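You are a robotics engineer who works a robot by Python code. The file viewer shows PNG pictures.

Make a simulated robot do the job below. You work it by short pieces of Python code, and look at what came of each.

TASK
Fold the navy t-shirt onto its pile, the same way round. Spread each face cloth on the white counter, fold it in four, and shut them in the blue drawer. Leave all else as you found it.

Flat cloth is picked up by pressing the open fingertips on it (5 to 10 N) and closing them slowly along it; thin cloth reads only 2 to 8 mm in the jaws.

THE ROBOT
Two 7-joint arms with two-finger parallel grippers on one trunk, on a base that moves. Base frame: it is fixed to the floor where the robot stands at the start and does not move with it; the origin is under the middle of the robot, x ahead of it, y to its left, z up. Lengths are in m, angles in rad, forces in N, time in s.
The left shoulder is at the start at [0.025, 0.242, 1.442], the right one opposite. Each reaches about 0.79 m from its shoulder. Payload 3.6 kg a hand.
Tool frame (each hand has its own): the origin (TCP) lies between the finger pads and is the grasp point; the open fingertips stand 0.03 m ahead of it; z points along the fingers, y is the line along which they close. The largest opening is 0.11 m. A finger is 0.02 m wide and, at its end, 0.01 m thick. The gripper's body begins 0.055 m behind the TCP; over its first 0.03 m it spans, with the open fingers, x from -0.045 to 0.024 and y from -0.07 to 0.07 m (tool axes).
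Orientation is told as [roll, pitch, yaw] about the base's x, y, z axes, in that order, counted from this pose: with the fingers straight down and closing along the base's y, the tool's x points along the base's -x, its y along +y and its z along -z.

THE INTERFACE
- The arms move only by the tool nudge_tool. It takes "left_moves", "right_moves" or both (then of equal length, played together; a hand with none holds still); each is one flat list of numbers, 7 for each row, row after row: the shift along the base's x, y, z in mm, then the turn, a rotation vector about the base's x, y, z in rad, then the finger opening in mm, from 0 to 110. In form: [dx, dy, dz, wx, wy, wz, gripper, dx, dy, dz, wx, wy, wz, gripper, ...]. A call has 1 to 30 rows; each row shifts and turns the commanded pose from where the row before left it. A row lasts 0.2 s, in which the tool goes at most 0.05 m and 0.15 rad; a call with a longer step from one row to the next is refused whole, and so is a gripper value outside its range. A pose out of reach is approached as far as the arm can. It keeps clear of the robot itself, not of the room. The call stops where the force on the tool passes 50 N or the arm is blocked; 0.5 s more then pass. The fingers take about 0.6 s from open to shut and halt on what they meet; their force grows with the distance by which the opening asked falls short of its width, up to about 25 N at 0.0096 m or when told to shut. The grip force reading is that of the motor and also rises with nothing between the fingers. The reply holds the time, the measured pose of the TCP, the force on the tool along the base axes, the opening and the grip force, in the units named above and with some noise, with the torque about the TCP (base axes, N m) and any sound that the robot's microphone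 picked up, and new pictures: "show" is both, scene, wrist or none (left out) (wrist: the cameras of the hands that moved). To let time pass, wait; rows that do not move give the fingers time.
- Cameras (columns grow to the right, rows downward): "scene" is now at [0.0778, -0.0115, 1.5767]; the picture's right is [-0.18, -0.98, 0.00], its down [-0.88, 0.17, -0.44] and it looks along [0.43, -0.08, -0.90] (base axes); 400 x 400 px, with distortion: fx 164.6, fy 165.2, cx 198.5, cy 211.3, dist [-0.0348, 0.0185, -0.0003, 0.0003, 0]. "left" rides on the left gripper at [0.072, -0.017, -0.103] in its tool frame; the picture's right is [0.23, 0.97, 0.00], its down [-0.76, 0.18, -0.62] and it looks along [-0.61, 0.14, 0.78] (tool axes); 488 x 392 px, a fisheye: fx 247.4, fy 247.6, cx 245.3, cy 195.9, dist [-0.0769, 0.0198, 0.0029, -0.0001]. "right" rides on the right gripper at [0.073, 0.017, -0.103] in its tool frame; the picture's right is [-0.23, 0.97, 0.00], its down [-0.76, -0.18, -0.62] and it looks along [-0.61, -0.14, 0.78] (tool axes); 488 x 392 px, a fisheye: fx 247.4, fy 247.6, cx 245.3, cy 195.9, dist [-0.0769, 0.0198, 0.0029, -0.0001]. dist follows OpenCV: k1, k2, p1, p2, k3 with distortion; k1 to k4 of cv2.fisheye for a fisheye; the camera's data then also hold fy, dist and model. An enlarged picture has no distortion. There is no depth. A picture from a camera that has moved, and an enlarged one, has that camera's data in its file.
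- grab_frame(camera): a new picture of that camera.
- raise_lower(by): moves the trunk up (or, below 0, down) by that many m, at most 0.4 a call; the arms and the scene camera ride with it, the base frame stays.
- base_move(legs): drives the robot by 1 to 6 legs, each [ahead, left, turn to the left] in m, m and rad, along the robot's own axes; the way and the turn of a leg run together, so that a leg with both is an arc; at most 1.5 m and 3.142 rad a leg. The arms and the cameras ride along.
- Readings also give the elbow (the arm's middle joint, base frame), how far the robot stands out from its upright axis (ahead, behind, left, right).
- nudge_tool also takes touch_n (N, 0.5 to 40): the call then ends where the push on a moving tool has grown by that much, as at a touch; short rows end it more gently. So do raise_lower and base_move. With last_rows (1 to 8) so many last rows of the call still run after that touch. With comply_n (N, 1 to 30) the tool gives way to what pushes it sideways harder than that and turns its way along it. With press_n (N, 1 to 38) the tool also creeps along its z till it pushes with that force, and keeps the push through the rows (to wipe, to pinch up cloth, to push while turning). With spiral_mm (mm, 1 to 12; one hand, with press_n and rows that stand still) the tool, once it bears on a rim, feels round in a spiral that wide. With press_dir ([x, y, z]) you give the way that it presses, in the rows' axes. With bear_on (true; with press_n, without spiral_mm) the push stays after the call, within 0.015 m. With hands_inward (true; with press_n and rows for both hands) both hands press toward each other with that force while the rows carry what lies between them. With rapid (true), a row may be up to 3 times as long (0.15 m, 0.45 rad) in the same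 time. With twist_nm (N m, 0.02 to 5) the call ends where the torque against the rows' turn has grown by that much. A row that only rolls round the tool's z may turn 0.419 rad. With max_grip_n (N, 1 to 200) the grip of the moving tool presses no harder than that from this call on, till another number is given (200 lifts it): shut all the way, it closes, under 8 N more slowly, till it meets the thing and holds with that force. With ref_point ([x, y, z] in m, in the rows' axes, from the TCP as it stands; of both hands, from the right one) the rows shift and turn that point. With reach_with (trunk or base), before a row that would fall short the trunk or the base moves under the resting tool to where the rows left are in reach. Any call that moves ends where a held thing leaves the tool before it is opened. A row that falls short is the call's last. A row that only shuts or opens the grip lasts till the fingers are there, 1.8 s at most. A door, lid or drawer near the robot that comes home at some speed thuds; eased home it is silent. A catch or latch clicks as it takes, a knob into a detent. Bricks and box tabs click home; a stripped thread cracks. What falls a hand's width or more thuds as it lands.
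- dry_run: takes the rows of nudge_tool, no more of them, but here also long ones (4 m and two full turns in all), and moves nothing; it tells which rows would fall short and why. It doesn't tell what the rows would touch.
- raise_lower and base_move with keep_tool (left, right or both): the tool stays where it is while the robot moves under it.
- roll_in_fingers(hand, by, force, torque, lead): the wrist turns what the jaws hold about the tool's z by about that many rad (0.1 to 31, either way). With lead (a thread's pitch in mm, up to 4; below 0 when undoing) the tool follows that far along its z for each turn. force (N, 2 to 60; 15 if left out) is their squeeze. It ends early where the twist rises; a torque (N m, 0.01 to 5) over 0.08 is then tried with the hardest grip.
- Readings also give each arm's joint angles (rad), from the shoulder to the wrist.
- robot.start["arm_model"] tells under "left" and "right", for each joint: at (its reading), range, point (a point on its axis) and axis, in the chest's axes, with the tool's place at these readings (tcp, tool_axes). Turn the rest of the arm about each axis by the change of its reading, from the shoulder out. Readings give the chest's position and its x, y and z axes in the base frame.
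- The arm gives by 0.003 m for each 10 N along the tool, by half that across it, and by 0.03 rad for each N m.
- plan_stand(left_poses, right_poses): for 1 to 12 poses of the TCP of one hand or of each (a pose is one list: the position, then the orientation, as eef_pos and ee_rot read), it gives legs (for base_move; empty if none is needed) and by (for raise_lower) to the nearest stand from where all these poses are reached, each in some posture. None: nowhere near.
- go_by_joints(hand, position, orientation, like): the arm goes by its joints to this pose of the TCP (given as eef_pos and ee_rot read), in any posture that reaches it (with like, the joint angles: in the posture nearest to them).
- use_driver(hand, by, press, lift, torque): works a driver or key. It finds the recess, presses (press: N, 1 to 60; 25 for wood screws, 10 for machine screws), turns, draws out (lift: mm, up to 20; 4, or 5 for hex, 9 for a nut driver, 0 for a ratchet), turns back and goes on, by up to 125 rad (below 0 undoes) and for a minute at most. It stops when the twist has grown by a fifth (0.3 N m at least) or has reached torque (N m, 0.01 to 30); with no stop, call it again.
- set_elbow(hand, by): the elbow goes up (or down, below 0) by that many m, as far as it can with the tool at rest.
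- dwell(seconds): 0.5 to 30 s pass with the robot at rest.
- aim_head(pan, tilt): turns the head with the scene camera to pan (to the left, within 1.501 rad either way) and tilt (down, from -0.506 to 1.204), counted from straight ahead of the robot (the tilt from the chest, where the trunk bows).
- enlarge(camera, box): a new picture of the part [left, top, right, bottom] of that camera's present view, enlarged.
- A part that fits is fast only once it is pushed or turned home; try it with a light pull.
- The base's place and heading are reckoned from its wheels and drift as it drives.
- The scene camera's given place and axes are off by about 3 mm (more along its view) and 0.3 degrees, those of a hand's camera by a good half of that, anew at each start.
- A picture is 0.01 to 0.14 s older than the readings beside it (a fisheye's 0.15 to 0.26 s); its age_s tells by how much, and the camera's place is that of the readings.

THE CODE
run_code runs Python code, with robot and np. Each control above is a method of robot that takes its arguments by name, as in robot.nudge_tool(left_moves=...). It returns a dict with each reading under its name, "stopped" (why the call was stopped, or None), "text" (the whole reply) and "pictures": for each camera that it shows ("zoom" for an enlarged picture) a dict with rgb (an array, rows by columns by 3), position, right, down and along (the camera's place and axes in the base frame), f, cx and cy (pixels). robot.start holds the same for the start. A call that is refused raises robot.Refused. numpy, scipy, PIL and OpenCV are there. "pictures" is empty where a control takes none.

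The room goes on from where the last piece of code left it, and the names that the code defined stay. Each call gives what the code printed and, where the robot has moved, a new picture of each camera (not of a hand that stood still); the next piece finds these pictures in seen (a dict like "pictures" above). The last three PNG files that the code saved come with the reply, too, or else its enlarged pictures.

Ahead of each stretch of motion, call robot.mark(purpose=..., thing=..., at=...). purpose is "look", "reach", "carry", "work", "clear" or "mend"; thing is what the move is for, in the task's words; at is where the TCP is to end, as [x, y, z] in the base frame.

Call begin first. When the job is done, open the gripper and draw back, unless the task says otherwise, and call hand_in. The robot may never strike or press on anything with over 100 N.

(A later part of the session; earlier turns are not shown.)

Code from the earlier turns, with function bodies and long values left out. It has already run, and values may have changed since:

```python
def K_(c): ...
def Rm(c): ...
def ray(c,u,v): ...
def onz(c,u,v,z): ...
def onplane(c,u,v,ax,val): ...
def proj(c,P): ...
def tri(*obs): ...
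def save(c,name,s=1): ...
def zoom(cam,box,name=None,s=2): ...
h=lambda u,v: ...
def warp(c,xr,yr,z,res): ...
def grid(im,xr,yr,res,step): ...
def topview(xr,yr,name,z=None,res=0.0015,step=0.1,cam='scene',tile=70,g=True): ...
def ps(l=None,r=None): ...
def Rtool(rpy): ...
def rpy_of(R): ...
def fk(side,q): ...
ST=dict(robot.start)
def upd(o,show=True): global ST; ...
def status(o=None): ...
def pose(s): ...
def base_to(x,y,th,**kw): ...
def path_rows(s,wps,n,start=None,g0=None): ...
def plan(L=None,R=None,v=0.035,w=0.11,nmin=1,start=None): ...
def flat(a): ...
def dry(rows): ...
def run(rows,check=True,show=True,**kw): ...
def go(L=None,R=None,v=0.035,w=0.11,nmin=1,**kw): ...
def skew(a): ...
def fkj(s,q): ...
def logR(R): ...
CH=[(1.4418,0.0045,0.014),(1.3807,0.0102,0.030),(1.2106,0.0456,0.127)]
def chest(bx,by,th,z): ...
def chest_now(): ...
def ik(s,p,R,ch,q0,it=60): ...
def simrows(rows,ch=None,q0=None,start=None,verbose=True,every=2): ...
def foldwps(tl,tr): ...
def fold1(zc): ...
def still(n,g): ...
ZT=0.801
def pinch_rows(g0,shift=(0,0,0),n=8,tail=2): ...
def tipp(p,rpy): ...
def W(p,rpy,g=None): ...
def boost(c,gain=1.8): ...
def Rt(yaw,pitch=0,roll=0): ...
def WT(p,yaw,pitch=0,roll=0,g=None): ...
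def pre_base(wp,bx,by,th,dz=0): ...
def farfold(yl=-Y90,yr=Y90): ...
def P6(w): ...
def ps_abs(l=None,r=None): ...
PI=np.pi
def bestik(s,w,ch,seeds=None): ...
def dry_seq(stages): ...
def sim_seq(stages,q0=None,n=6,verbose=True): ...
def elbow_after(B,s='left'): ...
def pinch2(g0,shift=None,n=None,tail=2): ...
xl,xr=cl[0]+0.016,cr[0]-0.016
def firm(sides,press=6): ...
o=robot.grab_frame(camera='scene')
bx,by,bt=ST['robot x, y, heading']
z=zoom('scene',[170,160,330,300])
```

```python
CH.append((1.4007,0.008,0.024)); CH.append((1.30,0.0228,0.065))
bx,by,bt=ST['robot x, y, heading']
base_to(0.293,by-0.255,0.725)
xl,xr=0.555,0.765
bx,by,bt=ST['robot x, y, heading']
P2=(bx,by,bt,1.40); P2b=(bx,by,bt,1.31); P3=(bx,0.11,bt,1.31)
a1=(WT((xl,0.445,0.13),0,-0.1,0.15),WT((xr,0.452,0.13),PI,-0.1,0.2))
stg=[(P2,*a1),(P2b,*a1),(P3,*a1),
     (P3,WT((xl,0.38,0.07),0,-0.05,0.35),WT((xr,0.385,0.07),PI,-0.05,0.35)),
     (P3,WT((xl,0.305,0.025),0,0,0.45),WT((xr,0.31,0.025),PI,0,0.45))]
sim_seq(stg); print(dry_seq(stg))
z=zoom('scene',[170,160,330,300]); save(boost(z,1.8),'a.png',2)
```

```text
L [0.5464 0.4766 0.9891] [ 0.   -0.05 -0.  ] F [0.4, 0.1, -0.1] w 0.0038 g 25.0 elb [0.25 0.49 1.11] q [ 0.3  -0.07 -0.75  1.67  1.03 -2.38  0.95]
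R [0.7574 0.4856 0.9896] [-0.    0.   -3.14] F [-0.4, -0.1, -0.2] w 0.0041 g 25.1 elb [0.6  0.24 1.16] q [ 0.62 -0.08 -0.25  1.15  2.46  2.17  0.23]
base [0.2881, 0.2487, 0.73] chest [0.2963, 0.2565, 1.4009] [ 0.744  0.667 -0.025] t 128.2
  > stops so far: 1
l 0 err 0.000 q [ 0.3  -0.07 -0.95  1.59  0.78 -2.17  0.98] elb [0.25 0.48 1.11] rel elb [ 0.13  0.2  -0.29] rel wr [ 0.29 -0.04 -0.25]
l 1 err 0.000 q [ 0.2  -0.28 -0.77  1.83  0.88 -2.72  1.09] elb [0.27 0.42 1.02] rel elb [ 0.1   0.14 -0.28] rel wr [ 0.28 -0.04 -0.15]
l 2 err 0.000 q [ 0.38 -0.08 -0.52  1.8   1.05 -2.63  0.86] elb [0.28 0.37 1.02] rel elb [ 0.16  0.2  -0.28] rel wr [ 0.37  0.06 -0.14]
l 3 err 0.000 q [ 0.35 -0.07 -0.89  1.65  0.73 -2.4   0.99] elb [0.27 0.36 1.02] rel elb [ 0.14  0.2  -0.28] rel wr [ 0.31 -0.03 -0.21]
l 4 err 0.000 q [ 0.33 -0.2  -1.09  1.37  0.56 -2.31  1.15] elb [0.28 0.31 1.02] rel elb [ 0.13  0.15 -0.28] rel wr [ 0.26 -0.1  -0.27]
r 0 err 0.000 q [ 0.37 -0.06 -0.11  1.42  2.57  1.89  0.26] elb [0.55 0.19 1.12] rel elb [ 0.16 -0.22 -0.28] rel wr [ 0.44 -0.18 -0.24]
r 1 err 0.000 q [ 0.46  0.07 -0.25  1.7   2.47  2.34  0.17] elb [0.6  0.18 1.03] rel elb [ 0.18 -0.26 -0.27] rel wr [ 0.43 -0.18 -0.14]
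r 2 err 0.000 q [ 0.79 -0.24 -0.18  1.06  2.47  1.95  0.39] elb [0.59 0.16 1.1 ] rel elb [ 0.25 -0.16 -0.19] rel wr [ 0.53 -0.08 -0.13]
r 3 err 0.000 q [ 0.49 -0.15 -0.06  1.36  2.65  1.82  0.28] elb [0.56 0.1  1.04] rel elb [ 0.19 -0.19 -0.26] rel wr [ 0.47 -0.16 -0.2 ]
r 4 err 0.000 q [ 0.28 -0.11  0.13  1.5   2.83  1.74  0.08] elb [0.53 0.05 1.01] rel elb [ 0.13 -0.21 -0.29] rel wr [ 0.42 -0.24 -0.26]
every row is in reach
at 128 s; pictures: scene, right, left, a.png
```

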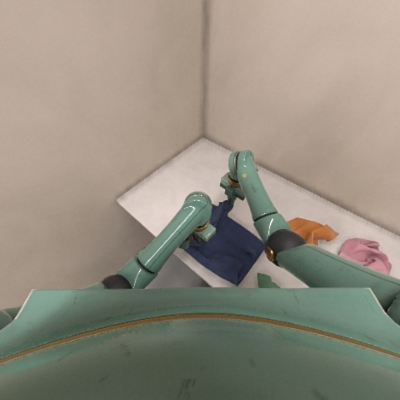

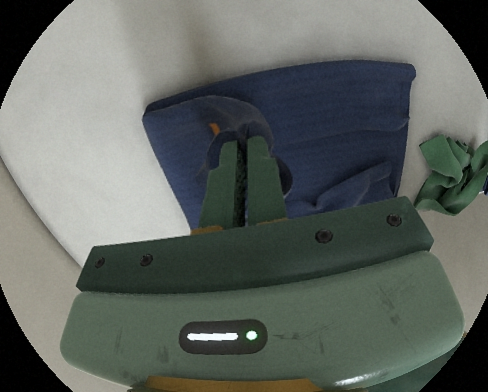

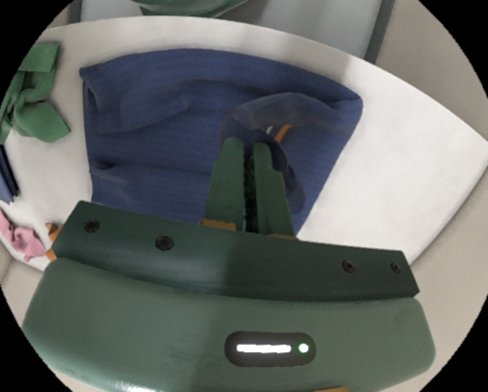

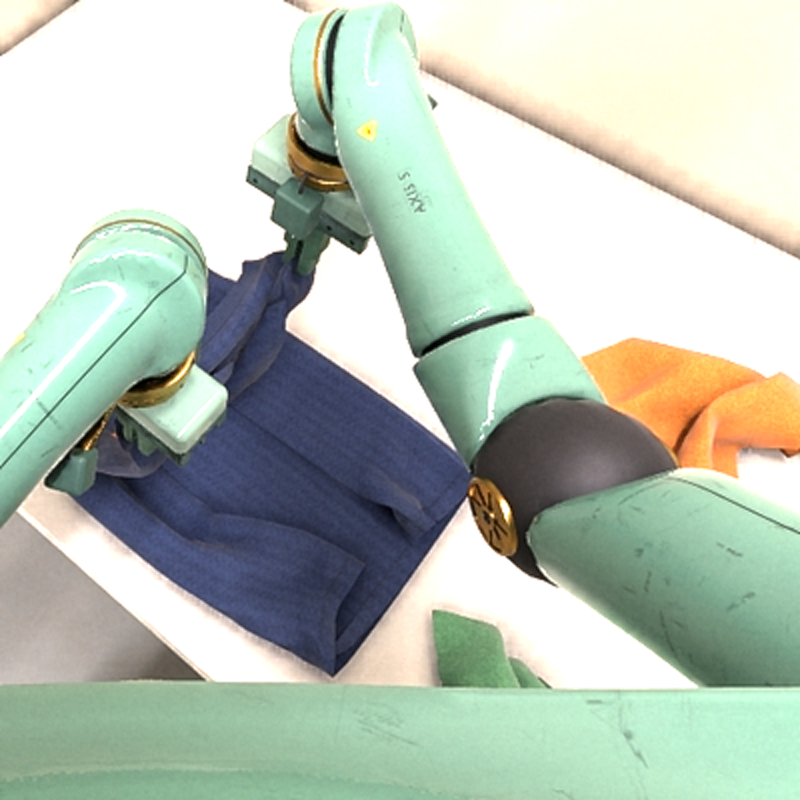

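```python
print('hem near',onz(seen['left'],80,70,ZT+.005),'fold',onz(seen['left'],361,100,ZT+.008),'hem far',onz(seen['right'],414,68,ZT+.005),'fold',onz(seen['right'],144,112,ZT+.008))
go([a1[0]],[a1[1]],v=0.02,w=0.08,show=False)
upd(robot.raise_lower(by=-0.09,keep_tool='both'))
base_to(0.29,0.115,0.725,keep_tool='both')
print(ST['stands out'])
```

```text
hem near [0.5448 0.2464 0.806 ] fold [0.5182 0.6185 0.809 ] hem far [0.7724 0.2478 0.806 ] fold [0.7717 0.6149 0.809 ]
L [0.5518 0.4394 0.9613] [ 0.15 -0.1  -0.01] F [0.2, -0.3, 0.0] w 0.0038 g 24.3 elb [0.26 0.47 1.08] q [ 0.27 -0.11 -0.91  1.67  0.81 -2.32  1.02]
R [0.7616 0.4448 0.9608] [-0.2   0.1   3.12] F [-0.3, -0.2, -0.4] w 0.0041 g 25.0 elb [0.56 0.19 1.09] q [ 0.37 -0.03 -0.14  1.52  2.54  2.01  0.23]
base [0.288, 0.2487, 0.73] chest [0.2978, 0.257, 1.3767] [ 0.744  0.667 -0.031] t 131.2
  > left hand out of reach, approached as far as the arm can: row 1
  > stops so far: 1
L [0.5524 0.4392 0.9611] [ 0.15 -0.1  -0.02] F [0.1, -0.2, 0.1] w 0.0038 g 24.6 elb [0.25 0.41 1.09] q [ 0.4   0.09 -0.72  1.64  0.94 -2.19  0.77]
R [0.7616 0.4444 0.9608] [-0.2   0.1   3.12] F [-0.4, -0.3, -0.4] w 0.0041 g 25.0 elb [0.58 0.17 1.17] q [ 0.75 -0.28 -0.07  0.83  2.52  1.63  0.49]
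base [0.2874, 0.1128, 0.728] chest [0.3004, 0.1229, 1.3769] [ 0.748  0.663 -0.031] t 134.7
  > stops so far: 1
[0.62, 0.33, 0.32, 0.31]
at 135 s; pictures: scene, right, left
```

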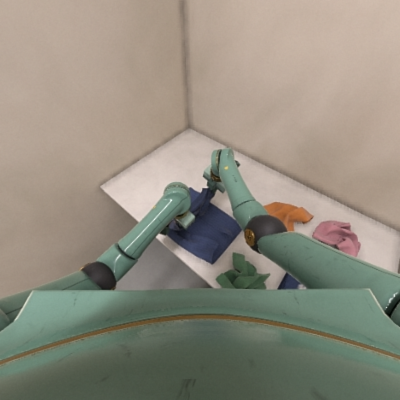

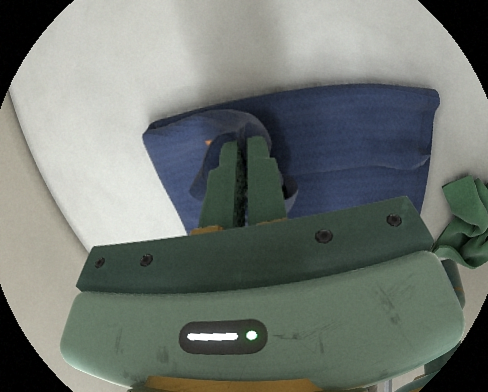

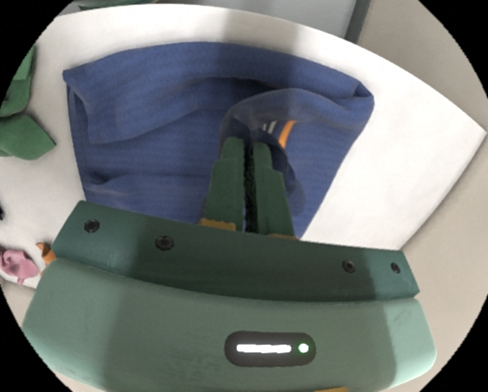

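```python
print('hem near',onz(seen['left'],63,72,ZT+.005),'hem far',onz(seen['right'],438,94,ZT+.005))
xl,xr=0.549,0.759
L=[WT((xl,0.378,0.072),0,-0.05,0.33),WT((xl,0.312,0.03),0,0,0.48)]
R=[WT((xr,0.382,0.072),PI,-0.05,0.33),WT((xr,0.315,0.03),PI,0,0.48)]
rows=plan(L,R,v=0.02); _=simrows(rows,every=4); run(rows)
T=topview((0.4,0.9),(0.1,0.75),'a.png',res=0.0007,tile=70,step=0.05)
z=zoom('left',[110,40,400,240]); save(boost(z,1.8),'b.png',1.6)
z=zoom('right',[110,40,400,240]); save(boost(z,1.8),'c.png',1.6)
```

```text
hem near [0.5425 0.2476 0.806 ] hem far [0.7719 0.2483 0.806 ]
l 0 [0.55 0.43 0.95] err 0.000 q [ 0.39  0.09 -0.75  1.63  0.9  -2.17  0.78] elb [0.25 0.41 1.09]
l 4 [0.55 0.36 0.9 ] err 0.000 q [ 0.34 -0.02 -0.99  1.45  0.61 -2.07  0.92] elb [0.26 0.37 1.08]
l 8 [0.55 0.3  0.86] err 0.000 q [ 0.33 -0.2  -1.16  1.13  0.42 -2.    1.08] elb [0.29 0.32 1.09]
r 0 [0.76 0.44 0.95] err 0.000 q [ 0.71 -0.27 -0.06  0.88  2.53  1.62  0.47] elb [0.58 0.16 1.16]
r 4 [0.76 0.37 0.9 ] err 0.000 q [ 0.44 -0.19  0.03  1.15  2.72  1.54  0.3 ] elb [0.55 0.1  1.11]
r 8 [0.76 0.3  0.86] err 0.000 q [ 0.31 -0.26  0.37  1.26  2.83  1.48 -0.07] elb [0.51 0.08 1.09]
DRY: right hand would fall short: row 8, 9 (row 8: the arm would meet the robot's body; short by 0.016 m and 0.035 rad; another posture of the arm reaches the last pose; with reach_with the robot looks for a place from which the rows are in reach)
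Traceback (most recent call last):
  File "code58", line 6, in <module>
    rows=plan(L,R,v=0.02); _=simrows(rows,every=4); run(rows)
                                                    ~~~^^^^^^
  File "code9", line 57, in run
    if 'every row is in reach' not in t: print('DRY:',t); raise RuntimeError('not in reach')
                                                          ^^^^^^^^^^^^^^^^^^^^^^^^^^^^^^^^^^
RuntimeError: not in reach
at 135 s; pictures: scene
```

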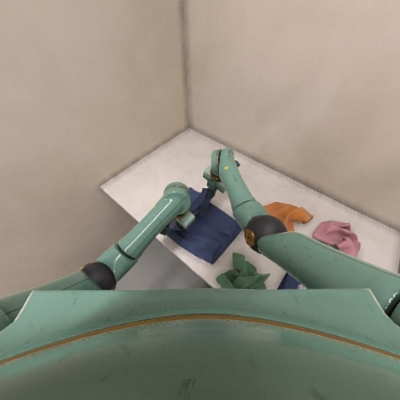

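```python
for pr,rr in[(0,0.35),(0.15,0.45),(0.25,0.5),(0,0.28),(0.2,0.4)]:
    L=[WT((xl,0.378,0.072),0,-0.05,0.33),WT((xl,0.312,0.03),0,0,0.45),WT((xl,0.285,0.025),0,0,0.42)]
    R=[WT((xr,0.382,0.072),PI,pr/2,rr*0.75),WT((xr,0.315,0.03),PI,pr,rr),WT((xr,0.285,0.025),PI,pr,rr)]
    print(pr,rr,dry(plan(L,R,v=0.02))[:230])
```

```text
0 0.35 every row is in reach
0.15 0.45 every row is in reach
0.25 0.5 every row is in reach
0 0.28 every row is in reach
0.2 0.4 every row is in reach
at 135 s; pictures: scene
```

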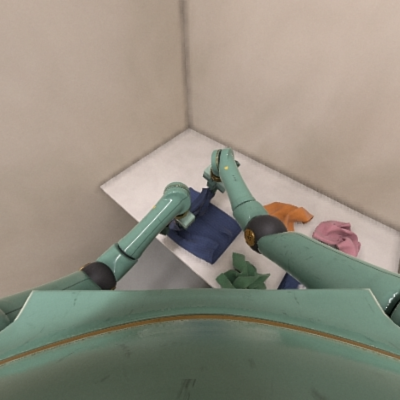

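```python
L=[WT((xl,0.378,0.072),0,-0.05,0.33),WT((xl,0.312,0.03),0,0,0.45)]
R=[WT((xr,0.382,0.072),PI,0.07,0.33),WT((xr,0.315,0.03),PI,0.15,0.45)]
go(L,R,v=0.02)
T=topview((0.4,0.9),(0.1,0.75),'a.png',res=0.0007,tile=70,step=0.05)
z=zoom('left',[110,40,400,240]); save(boost(z,1.8),'b.png',1.6)
z=zoom('right',[110,40,400,240]); save(boost(z,1.8),'c.png',1.6)
```

```text
L [0.5493 0.2987 0.8591] [ 0.45 -0.    0.  ] F [0.3, 0.3, 0.7] w 0.0038 g 25.1 elb [0.3  0.34 1.1 ] q [ 0.42 -0.15 -1.29  1.16  0.62 -2.03  1.19]
R [0.7635 0.3015 0.8579] [-0.45 -0.14 -3.07] F [-0.5, 0.2, -0.4] w 0.0041 g 24.9 elb [0.55 0.09 1.1 ] q [ 0.41 -0.2   0.39  1.12  2.8   1.64 -0.14]
base [0.2874, 0.1129, 0.728] chest [0.3009, 0.1228, 1.3765] [ 0.748  0.663 -0.032] t 137.5
  > left joints allow a turn about the tool's z of: [4.538, 0.0]
  > right joints allow a turn about the tool's z of: [0.0, -2.793]
  > stops so far: 1
at 140 s; pictures: scene, right, left, a.png, b.png, c.png
```

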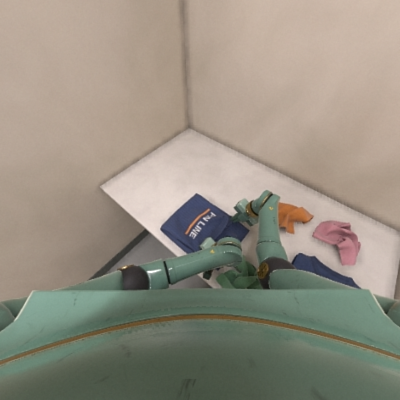

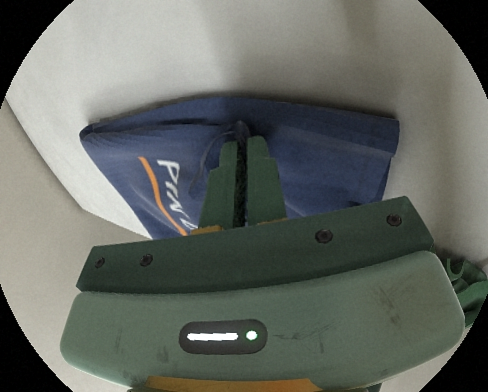

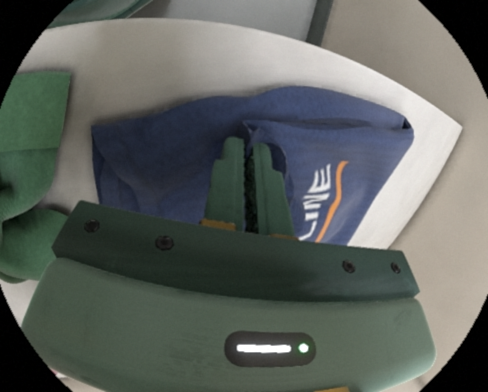

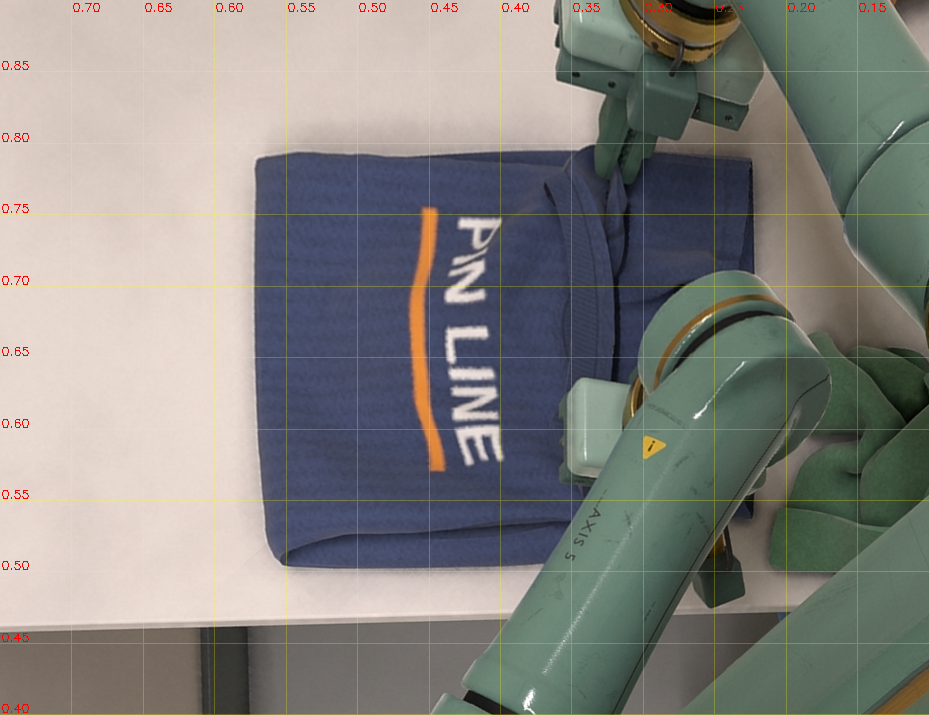

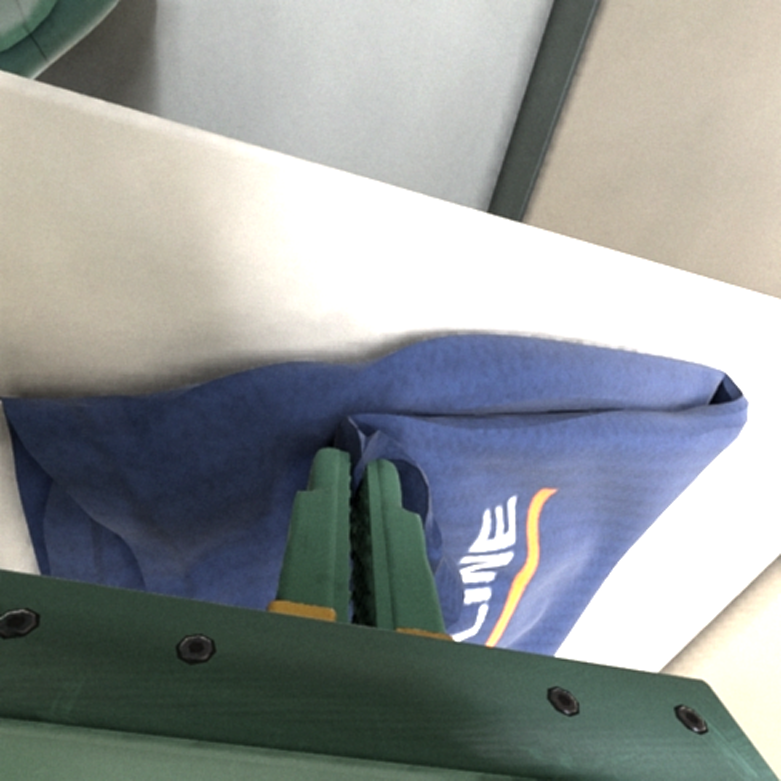

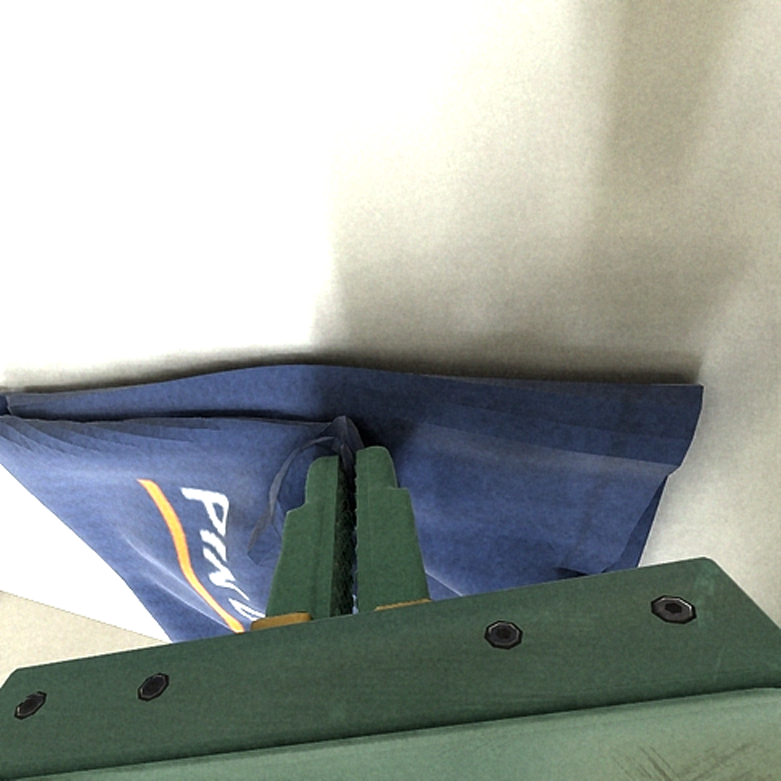

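```python
L=[WT((xl-0.002,0.322,0.07),0,0,0.38),WT((xl-0.003,0.312,0.085),0,0,0.33),WT((xl-0.004,0.286,0.058),0,0,0.35),WT((xl-0.004,0.268,0.03),0,0,0.36)]
R=[WT((xr-0.002,0.325,0.07),PI,0.15,0.42),WT((xr-0.003,0.315,0.085),PI,0.15,0.38),WT((xr-0.004,0.289,0.058),PI,0.2,0.42),WT((xr-0.004,0.271,0.03),PI,0.2,0.42)]
rows=plan(L,R,v=0.015); _=simrows(rows,every=4); run(rows)
T=topview((0.4,0.9),(0.1,0.75),'a.png',res=0.0007,tile=70,step=0.05)
z=zoom('left',[110,40,400,240]); save(boost(z,1.8),'b.png',1.6)
z=zoom('right',[110,40,400,240]); save(boost(z,1.8),'c.png',1.6)
```

```text
l 0 [0.55 0.3  0.87] err 0.000 q [ 0.42 -0.13 -1.27  1.21  0.64 -2.05  1.18] elb [0.29 0.35 1.1 ]
l 4 [0.55 0.3  0.91] err 0.000 q [ 0.36 -0.11 -1.13  1.44  0.77 -2.27  1.19] elb [0.28 0.35 1.09]
l 8 [0.55 0.26 0.87] err 0.000 q [ 0.38 -0.18 -1.27  1.21  0.66 -2.05  1.2 ] elb [0.29 0.33 1.1 ]
l 9 [0.55 0.26 0.86] err 0.000 q [ 0.38 -0.19 -1.29  1.18  0.65 -2.02  1.2 ] elb [0.3  0.33 1.1 ]
r 0 [0.76 0.31 0.87] err 0.000 q [ 0.42 -0.21  0.38  1.13  2.78  1.66 -0.13] elb [0.55 0.09 1.1 ]
r 4 [0.76 0.3  0.91] err 0.000 q [ 0.39 -0.19  0.27  1.33  2.67  1.92 -0.13] elb [0.54 0.08 1.1 ]
r 8 [0.76 0.26 0.86] err 0.000 q [ 0.34 -0.15  0.37  1.23  2.79  1.81 -0.22] elb [0.54 0.06 1.09]
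r 9 [0.76 0.26 0.86] err 0.000 q [ 0.34 -0.14  0.38  1.21  2.8   1.79 -0.23] elb [0.54 0.06 1.09]
L [0.545  0.2574 0.8578] [0.36 0.   0.  ] F [0.4, 0.4, 1.0] w 0.0038 g 24.9 elb [0.32 0.35 1.11] q [ 0.52 -0.17 -1.48  1.17  0.86 -1.99  1.34]
R [0.7614 0.2591 0.8575] [-0.43 -0.18 -3.06] F [-0.6, -0.1, 0.1] w 0.0041 g 24.9 elb [0.54 0.07 1.09] q [ 0.35 -0.18  0.44  1.22  2.75  1.8  -0.27]
base [0.2874, 0.1129, 0.728] chest [0.3008, 0.1227, 1.3767] [ 0.748  0.663 -0.031] t 144.9
  > left joints allow a turn about the tool's z of: [4.538, -0.175]
  > right joints allow a turn about the tool's z of: [0.0, -2.793]
  > stops so far: 1
at 146 s; pictures: scene, right, left, a.png, b.png, c.png
```

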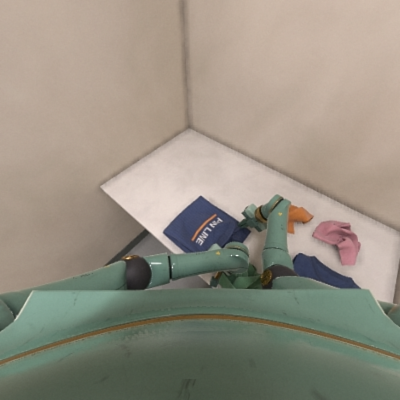

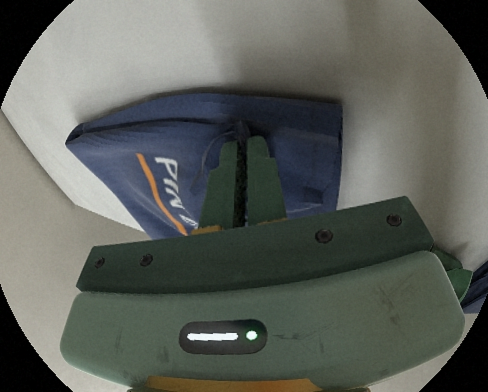

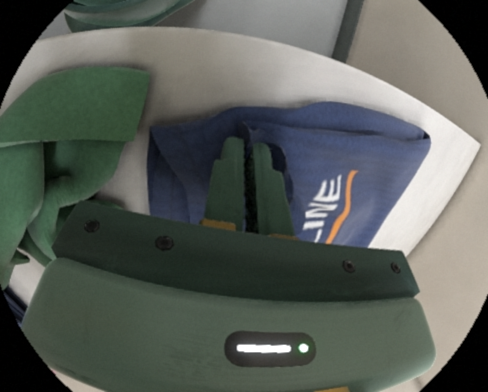

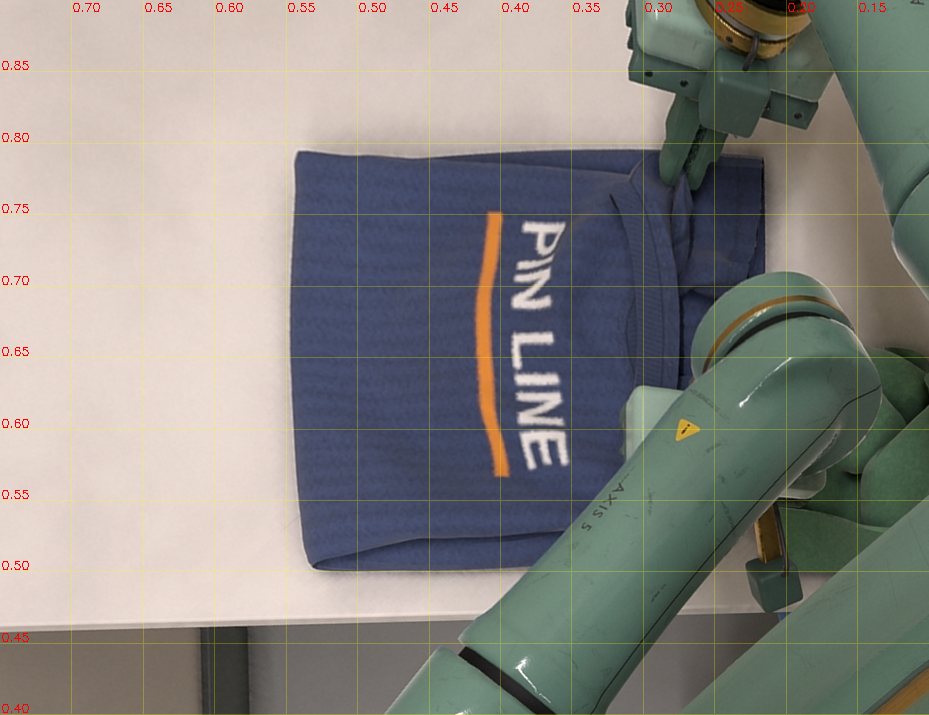

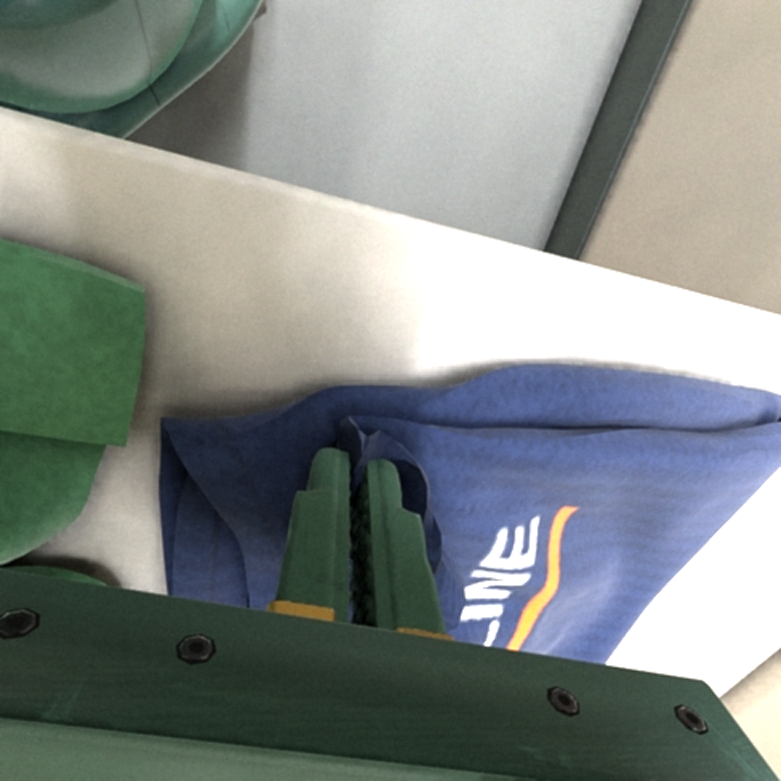

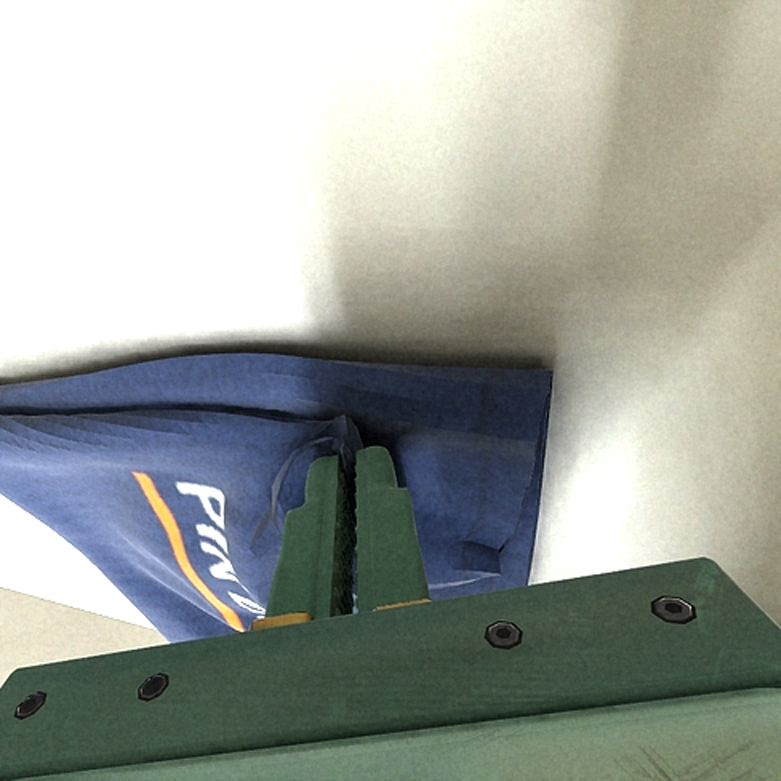

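```python
robot.mark(purpose='clear',thing='navy t-shirt, shoulders',at=[0.56,0.27,0.90])
L=[WT((0.545,0.262,0.034),0,0,0.33,g=22),WT((0.547,0.258,0.05),0,0,0.25,g=26),WT((0.555,0.275,0.072),0,0,0.2,g=26)]
R=[WT((0.755,0.265,0.034),PI,0.18,0.38,g=22),WT((0.755,0.261,0.05),PI,0.12,0.3,g=26),WT((0.752,0.278,0.072),PI,0.08,0.22,g=26)]
go(L,R,v=0.01,w=0.04)
T=topview((0.4,0.9),(0.1,0.75),'a.png',res=0.0007,tile=70,step=0.05)
zl=zoom('left',[110,40,400,240]); save(boost(zl,1.8),'b.png',1.6)
zr=zoom('right',[110,40,400,240]); save(boost(zr,1.8),'c.png',1.6)
```

```text
L [0.5545 0.2698 0.9028] [ 0.2 -0.  -0. ] F [-0.2, -0.1, 0.1] w 0.0259 g 0.1 elb [0.31 0.38 1.11] q [ 0.56 -0.07 -1.36  1.39  1.04 -2.09  1.3 ]
R [0.7542 0.2711 0.9025] [-0.22 -0.08 -3.12] F [0.0, -0.3, -0.3] w 0.0251 g 0.1 elb [0.53 0.06 1.09] q [ 0.31 -0.15  0.16  1.41  2.54  1.97 -0.04]
base [0.2874, 0.1128, 0.728] chest [0.3004, 0.1227, 1.3767] [ 0.748  0.663 -0.031] t 147.8
  > left joints allow a turn about the tool's z of: [4.538, -1.047]
  > right joints allow a turn about the tool's z of: [0.0, -3.142]
  > stops so far: 1
at 148 s; pictures: scene, right, left, a.png, b.png, c.png
```

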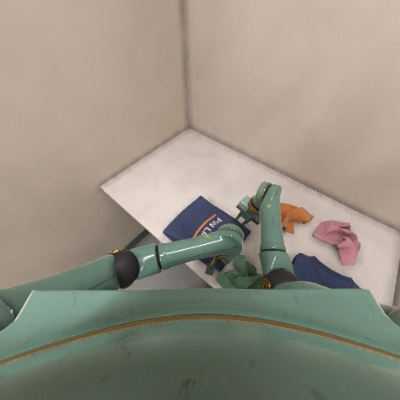

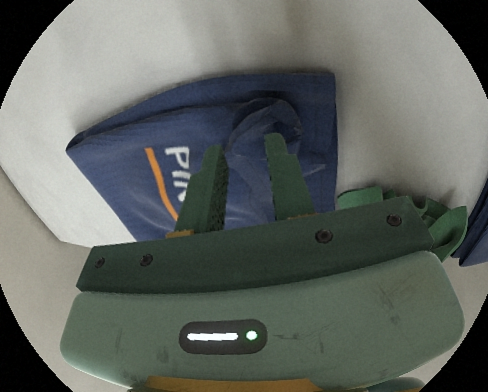

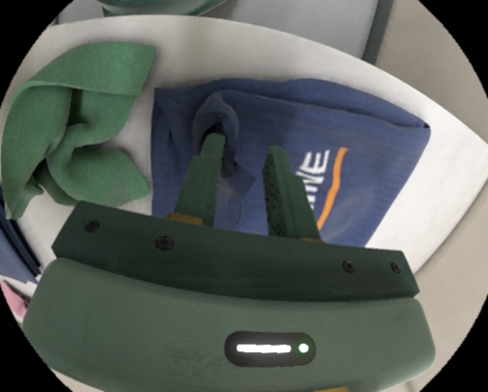

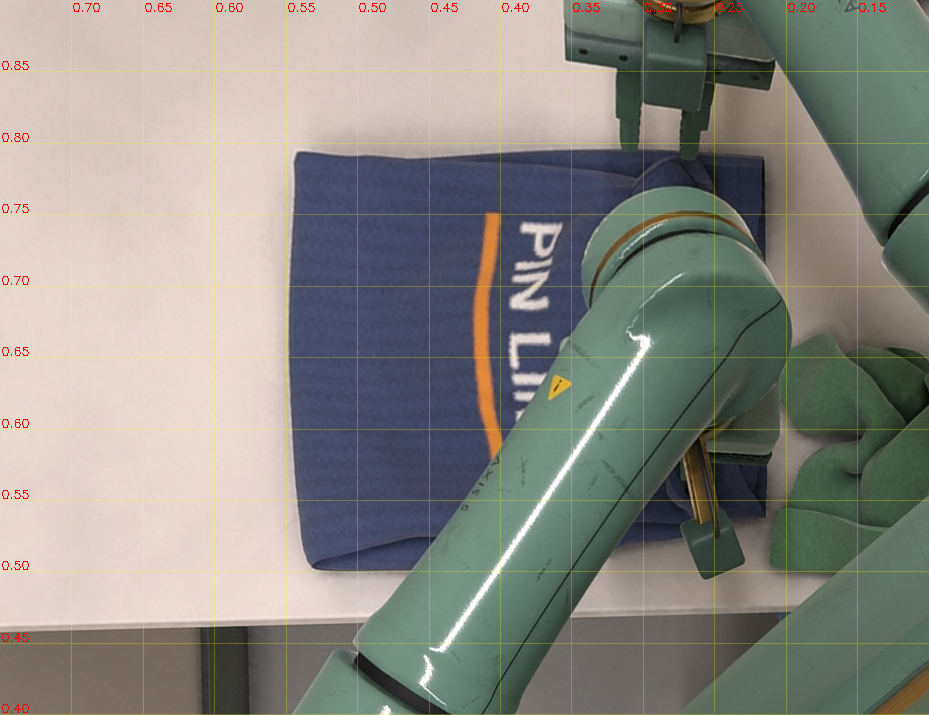

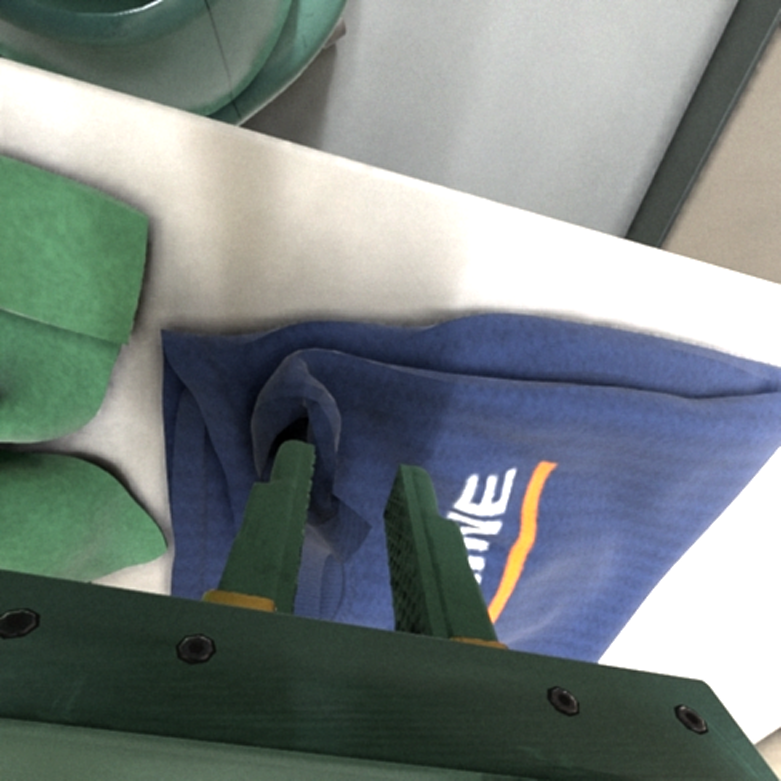

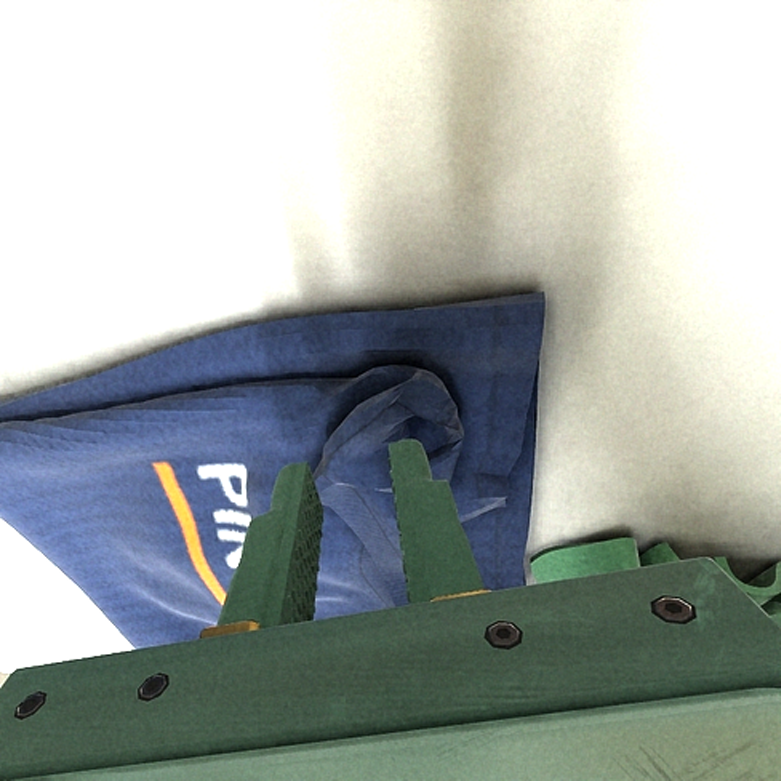

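```python
sc=seen['scene']
def scene_px(x,y,z=None): return tuple(proj(sc,[x,y,ZT if z is None else z])[0])
k=1.6
print('stripe far',tri((zr,163/k,462/k),(sc,*scene_px(0.751,0.405))))
print('P',tri((zr,247/k,466/k),(sc,*scene_px(0.744,0.357))))
print('fold near',tri((seen['left'],429,127),(sc,*scene_px(0.501,0.53))))
print('fold far',tri((seen['right'],66,151),(sc,*scene_px(0.793,0.542))))
print('hem near',tri((zl,163/k,330/k),(sc,*scene_px(0.538,0.215))))
print('hem far',tri((zr,544/k,293/k),(sc,*scene_px(0.789,0.216))))
for hh in(0.015,0.025,0.035):
    print(hh,'near collar pt',onz(zl,370/k,527/k,ZT+hh),'far collar pt',onz(zr,318/k,478/k,ZT+hh),'near roll',onz(zl,300/k,352/k,ZT+hh),'far roll',onz(zr,415/k,368/k,ZT+hh))
```

```text
stripe far (array([0.7383, 0.3962, 0.8212]), [0.0026, 0.0026])
P (array([0.7317, 0.3495, 0.8219]), [0.0023, 0.0023])
fold near (array([0.5   , 0.5223, 0.8173]), [0.0021, 0.0021])
fold far (array([0.7691, 0.5218, 0.8366]), [0.0026, 0.0026])
hem near (array([0.5299, 0.2132, 0.8305]), [0.0009, 0.0009])
hem far (array([0.782 , 0.2151, 0.8129]), [0.0002, 0.0002])
0.015 near collar pt [0.6128 0.3111 0.816 ] far collar pt [0.7174 0.3155 0.816 ] near roll [0.5321 0.2608 0.816 ] far roll [0.7645 0.2608 0.816 ]
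0.025 near collar pt [0.6057 0.3069 0.826 ] far collar pt [0.7241 0.3109 0.826 ] near roll [0.5293 0.2593 0.826 ] far roll [0.7685 0.2593 0.826 ]
0.035 near collar pt [0.5985 0.3026 0.836 ] far collar pt [0.7307 0.3062 0.836 ] near roll [0.5265 0.2577 0.836 ] far roll [0.7725 0.2577 0.836 ]
at 148 s; pictures: none, as the robot has not moved
```

```python
robot.mark(purpose='work',thing='navy t-shirt, smooth the collar',at=[0.58,0.21,0.85])
L=[WT((0.578,0.325,0.06),0,0,0.1,g=12),WT((0.585,0.342,0.04),0,0,0.05,g=8),WT((0.585,0.338,0.019),0,0,0.05,g=8),WT((0.578,0.275,0.018),0,0,0.1,g=8),WT((0.57,0.212,0.018),0,0,0.1,g=8),WT((0.57,0.205,0.075),0,0,0.1,g=20)]
R=[WT((0.745,0.328,0.06),PI,0.03,0.1,g=12),WT((0.742,0.346,0.04),PI,0,0.05,g=8),WT((0.742,0.342,0.019),PI,0,0.05,g=8),WT((0.745,0.278,0.017),PI,0,0.1,g=8),WT((0.75,0.212,0.015),PI,0.05,0.1,g=8),WT((0.755,0.205,0.075),PI,0.05,0.1,g=20)]
rows=plan(L,R,v=0.018); _=simrows(rows,every=5); run(rows)
T=topview((0.4,0.9),(0.1,0.75),'a.png',res=0.0007,tile=70,step=0.05)
zl=zoom('left',[150,30,460,240]); save(boost(zl,1.8),'b.png',1.6)
zr=zoom('right',[40,30,350,240]); save(boost(zr,1.8),'c.png',1.6)
```

```text
l 0 [0.56 0.28 0.9 ] err 0.000 q [ 0.57 -0.06 -1.34  1.38  1.05 -2.06  1.27] elb [0.31 0.39 1.11]
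l 5 [0.58 0.34 0.87] err 0.000 q [ 0.65 -0.01 -1.26  1.16  1.08 -1.72  0.91] elb [0.32 0.42 1.13]
l 10 [0.58 0.28 0.85] err 0.000 q [ 0.59 -0.13 -1.35  1.07  0.96 -1.69  1.01] elb [0.33 0.38 1.12]
l 15 [0.57 0.21 0.85] err 0.000 q [ 0.52 -0.25 -1.41  1.04  0.9  -1.73  1.13] elb [0.33 0.33 1.12]
l 19 [0.57 0.2  0.91] err 0.000 q [ 0.51 -0.23 -1.34  1.26  1.01 -2.03  1.28] elb [0.33 0.34 1.12]
r 0 [0.75 0.28 0.9 ] err 0.000 q [ 0.33 -0.16  0.14  1.38  2.52  1.96 -0.02] elb [0.53 0.07 1.09]
r 5 [0.74 0.34 0.87] err 0.000 q [ 0.54 -0.26  0.1   0.94  2.38  1.68  0.29] elb [0.55 0.13 1.13]
r 10 [0.74 0.28 0.85] err 0.000 q [ 0.35 -0.21  0.14  1.17  2.46  1.69  0.15] elb [0.53 0.08 1.09]
r 15 [0.75 0.21 0.85] err 0.000 q [ 0.22 -0.1   0.19  1.36  2.54  1.84 -0.02] elb [0.52 0.03 1.08]
r 19 [0.76 0.2  0.91] err 0.000 q [ 0.2  -0.03  0.1   1.58  2.47  2.14 -0.1 ] elb [0.53 0.01 1.07]
L [0.5704 0.2015 0.9053] [ 0.1  0.  -0. ] F [-0.2, -0.2, 0.0] w 0.0184 g 0.0 elb [0.36 0.37 1.14] q [ 0.72 -0.21 -1.6   1.26  1.23 -1.88  1.4 ]
R [0.7568 0.2027 0.9053] [-0.1  -0.05 -3.14] F [0.2, -0.3, -0.4] w 0.0189 g 0.0 elb [0.54 0.01 1.07] q [ 0.2  -0.01  0.08  1.57  2.49  2.14 -0.08]
base [0.2874, 0.1129, 0.728] chest [0.3007, 0.1224, 1.3766] [ 0.748  0.663 -0.031] t 153.2
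  > left joints allow a turn about the tool's z of: [4.363, -1.222]
  > right joints allow a turn about the tool's z of: [0.524, -3.142]
  > stops so far: 1
at 153 s; pictures: scene, right, left, a.png, b.png, c.png
```

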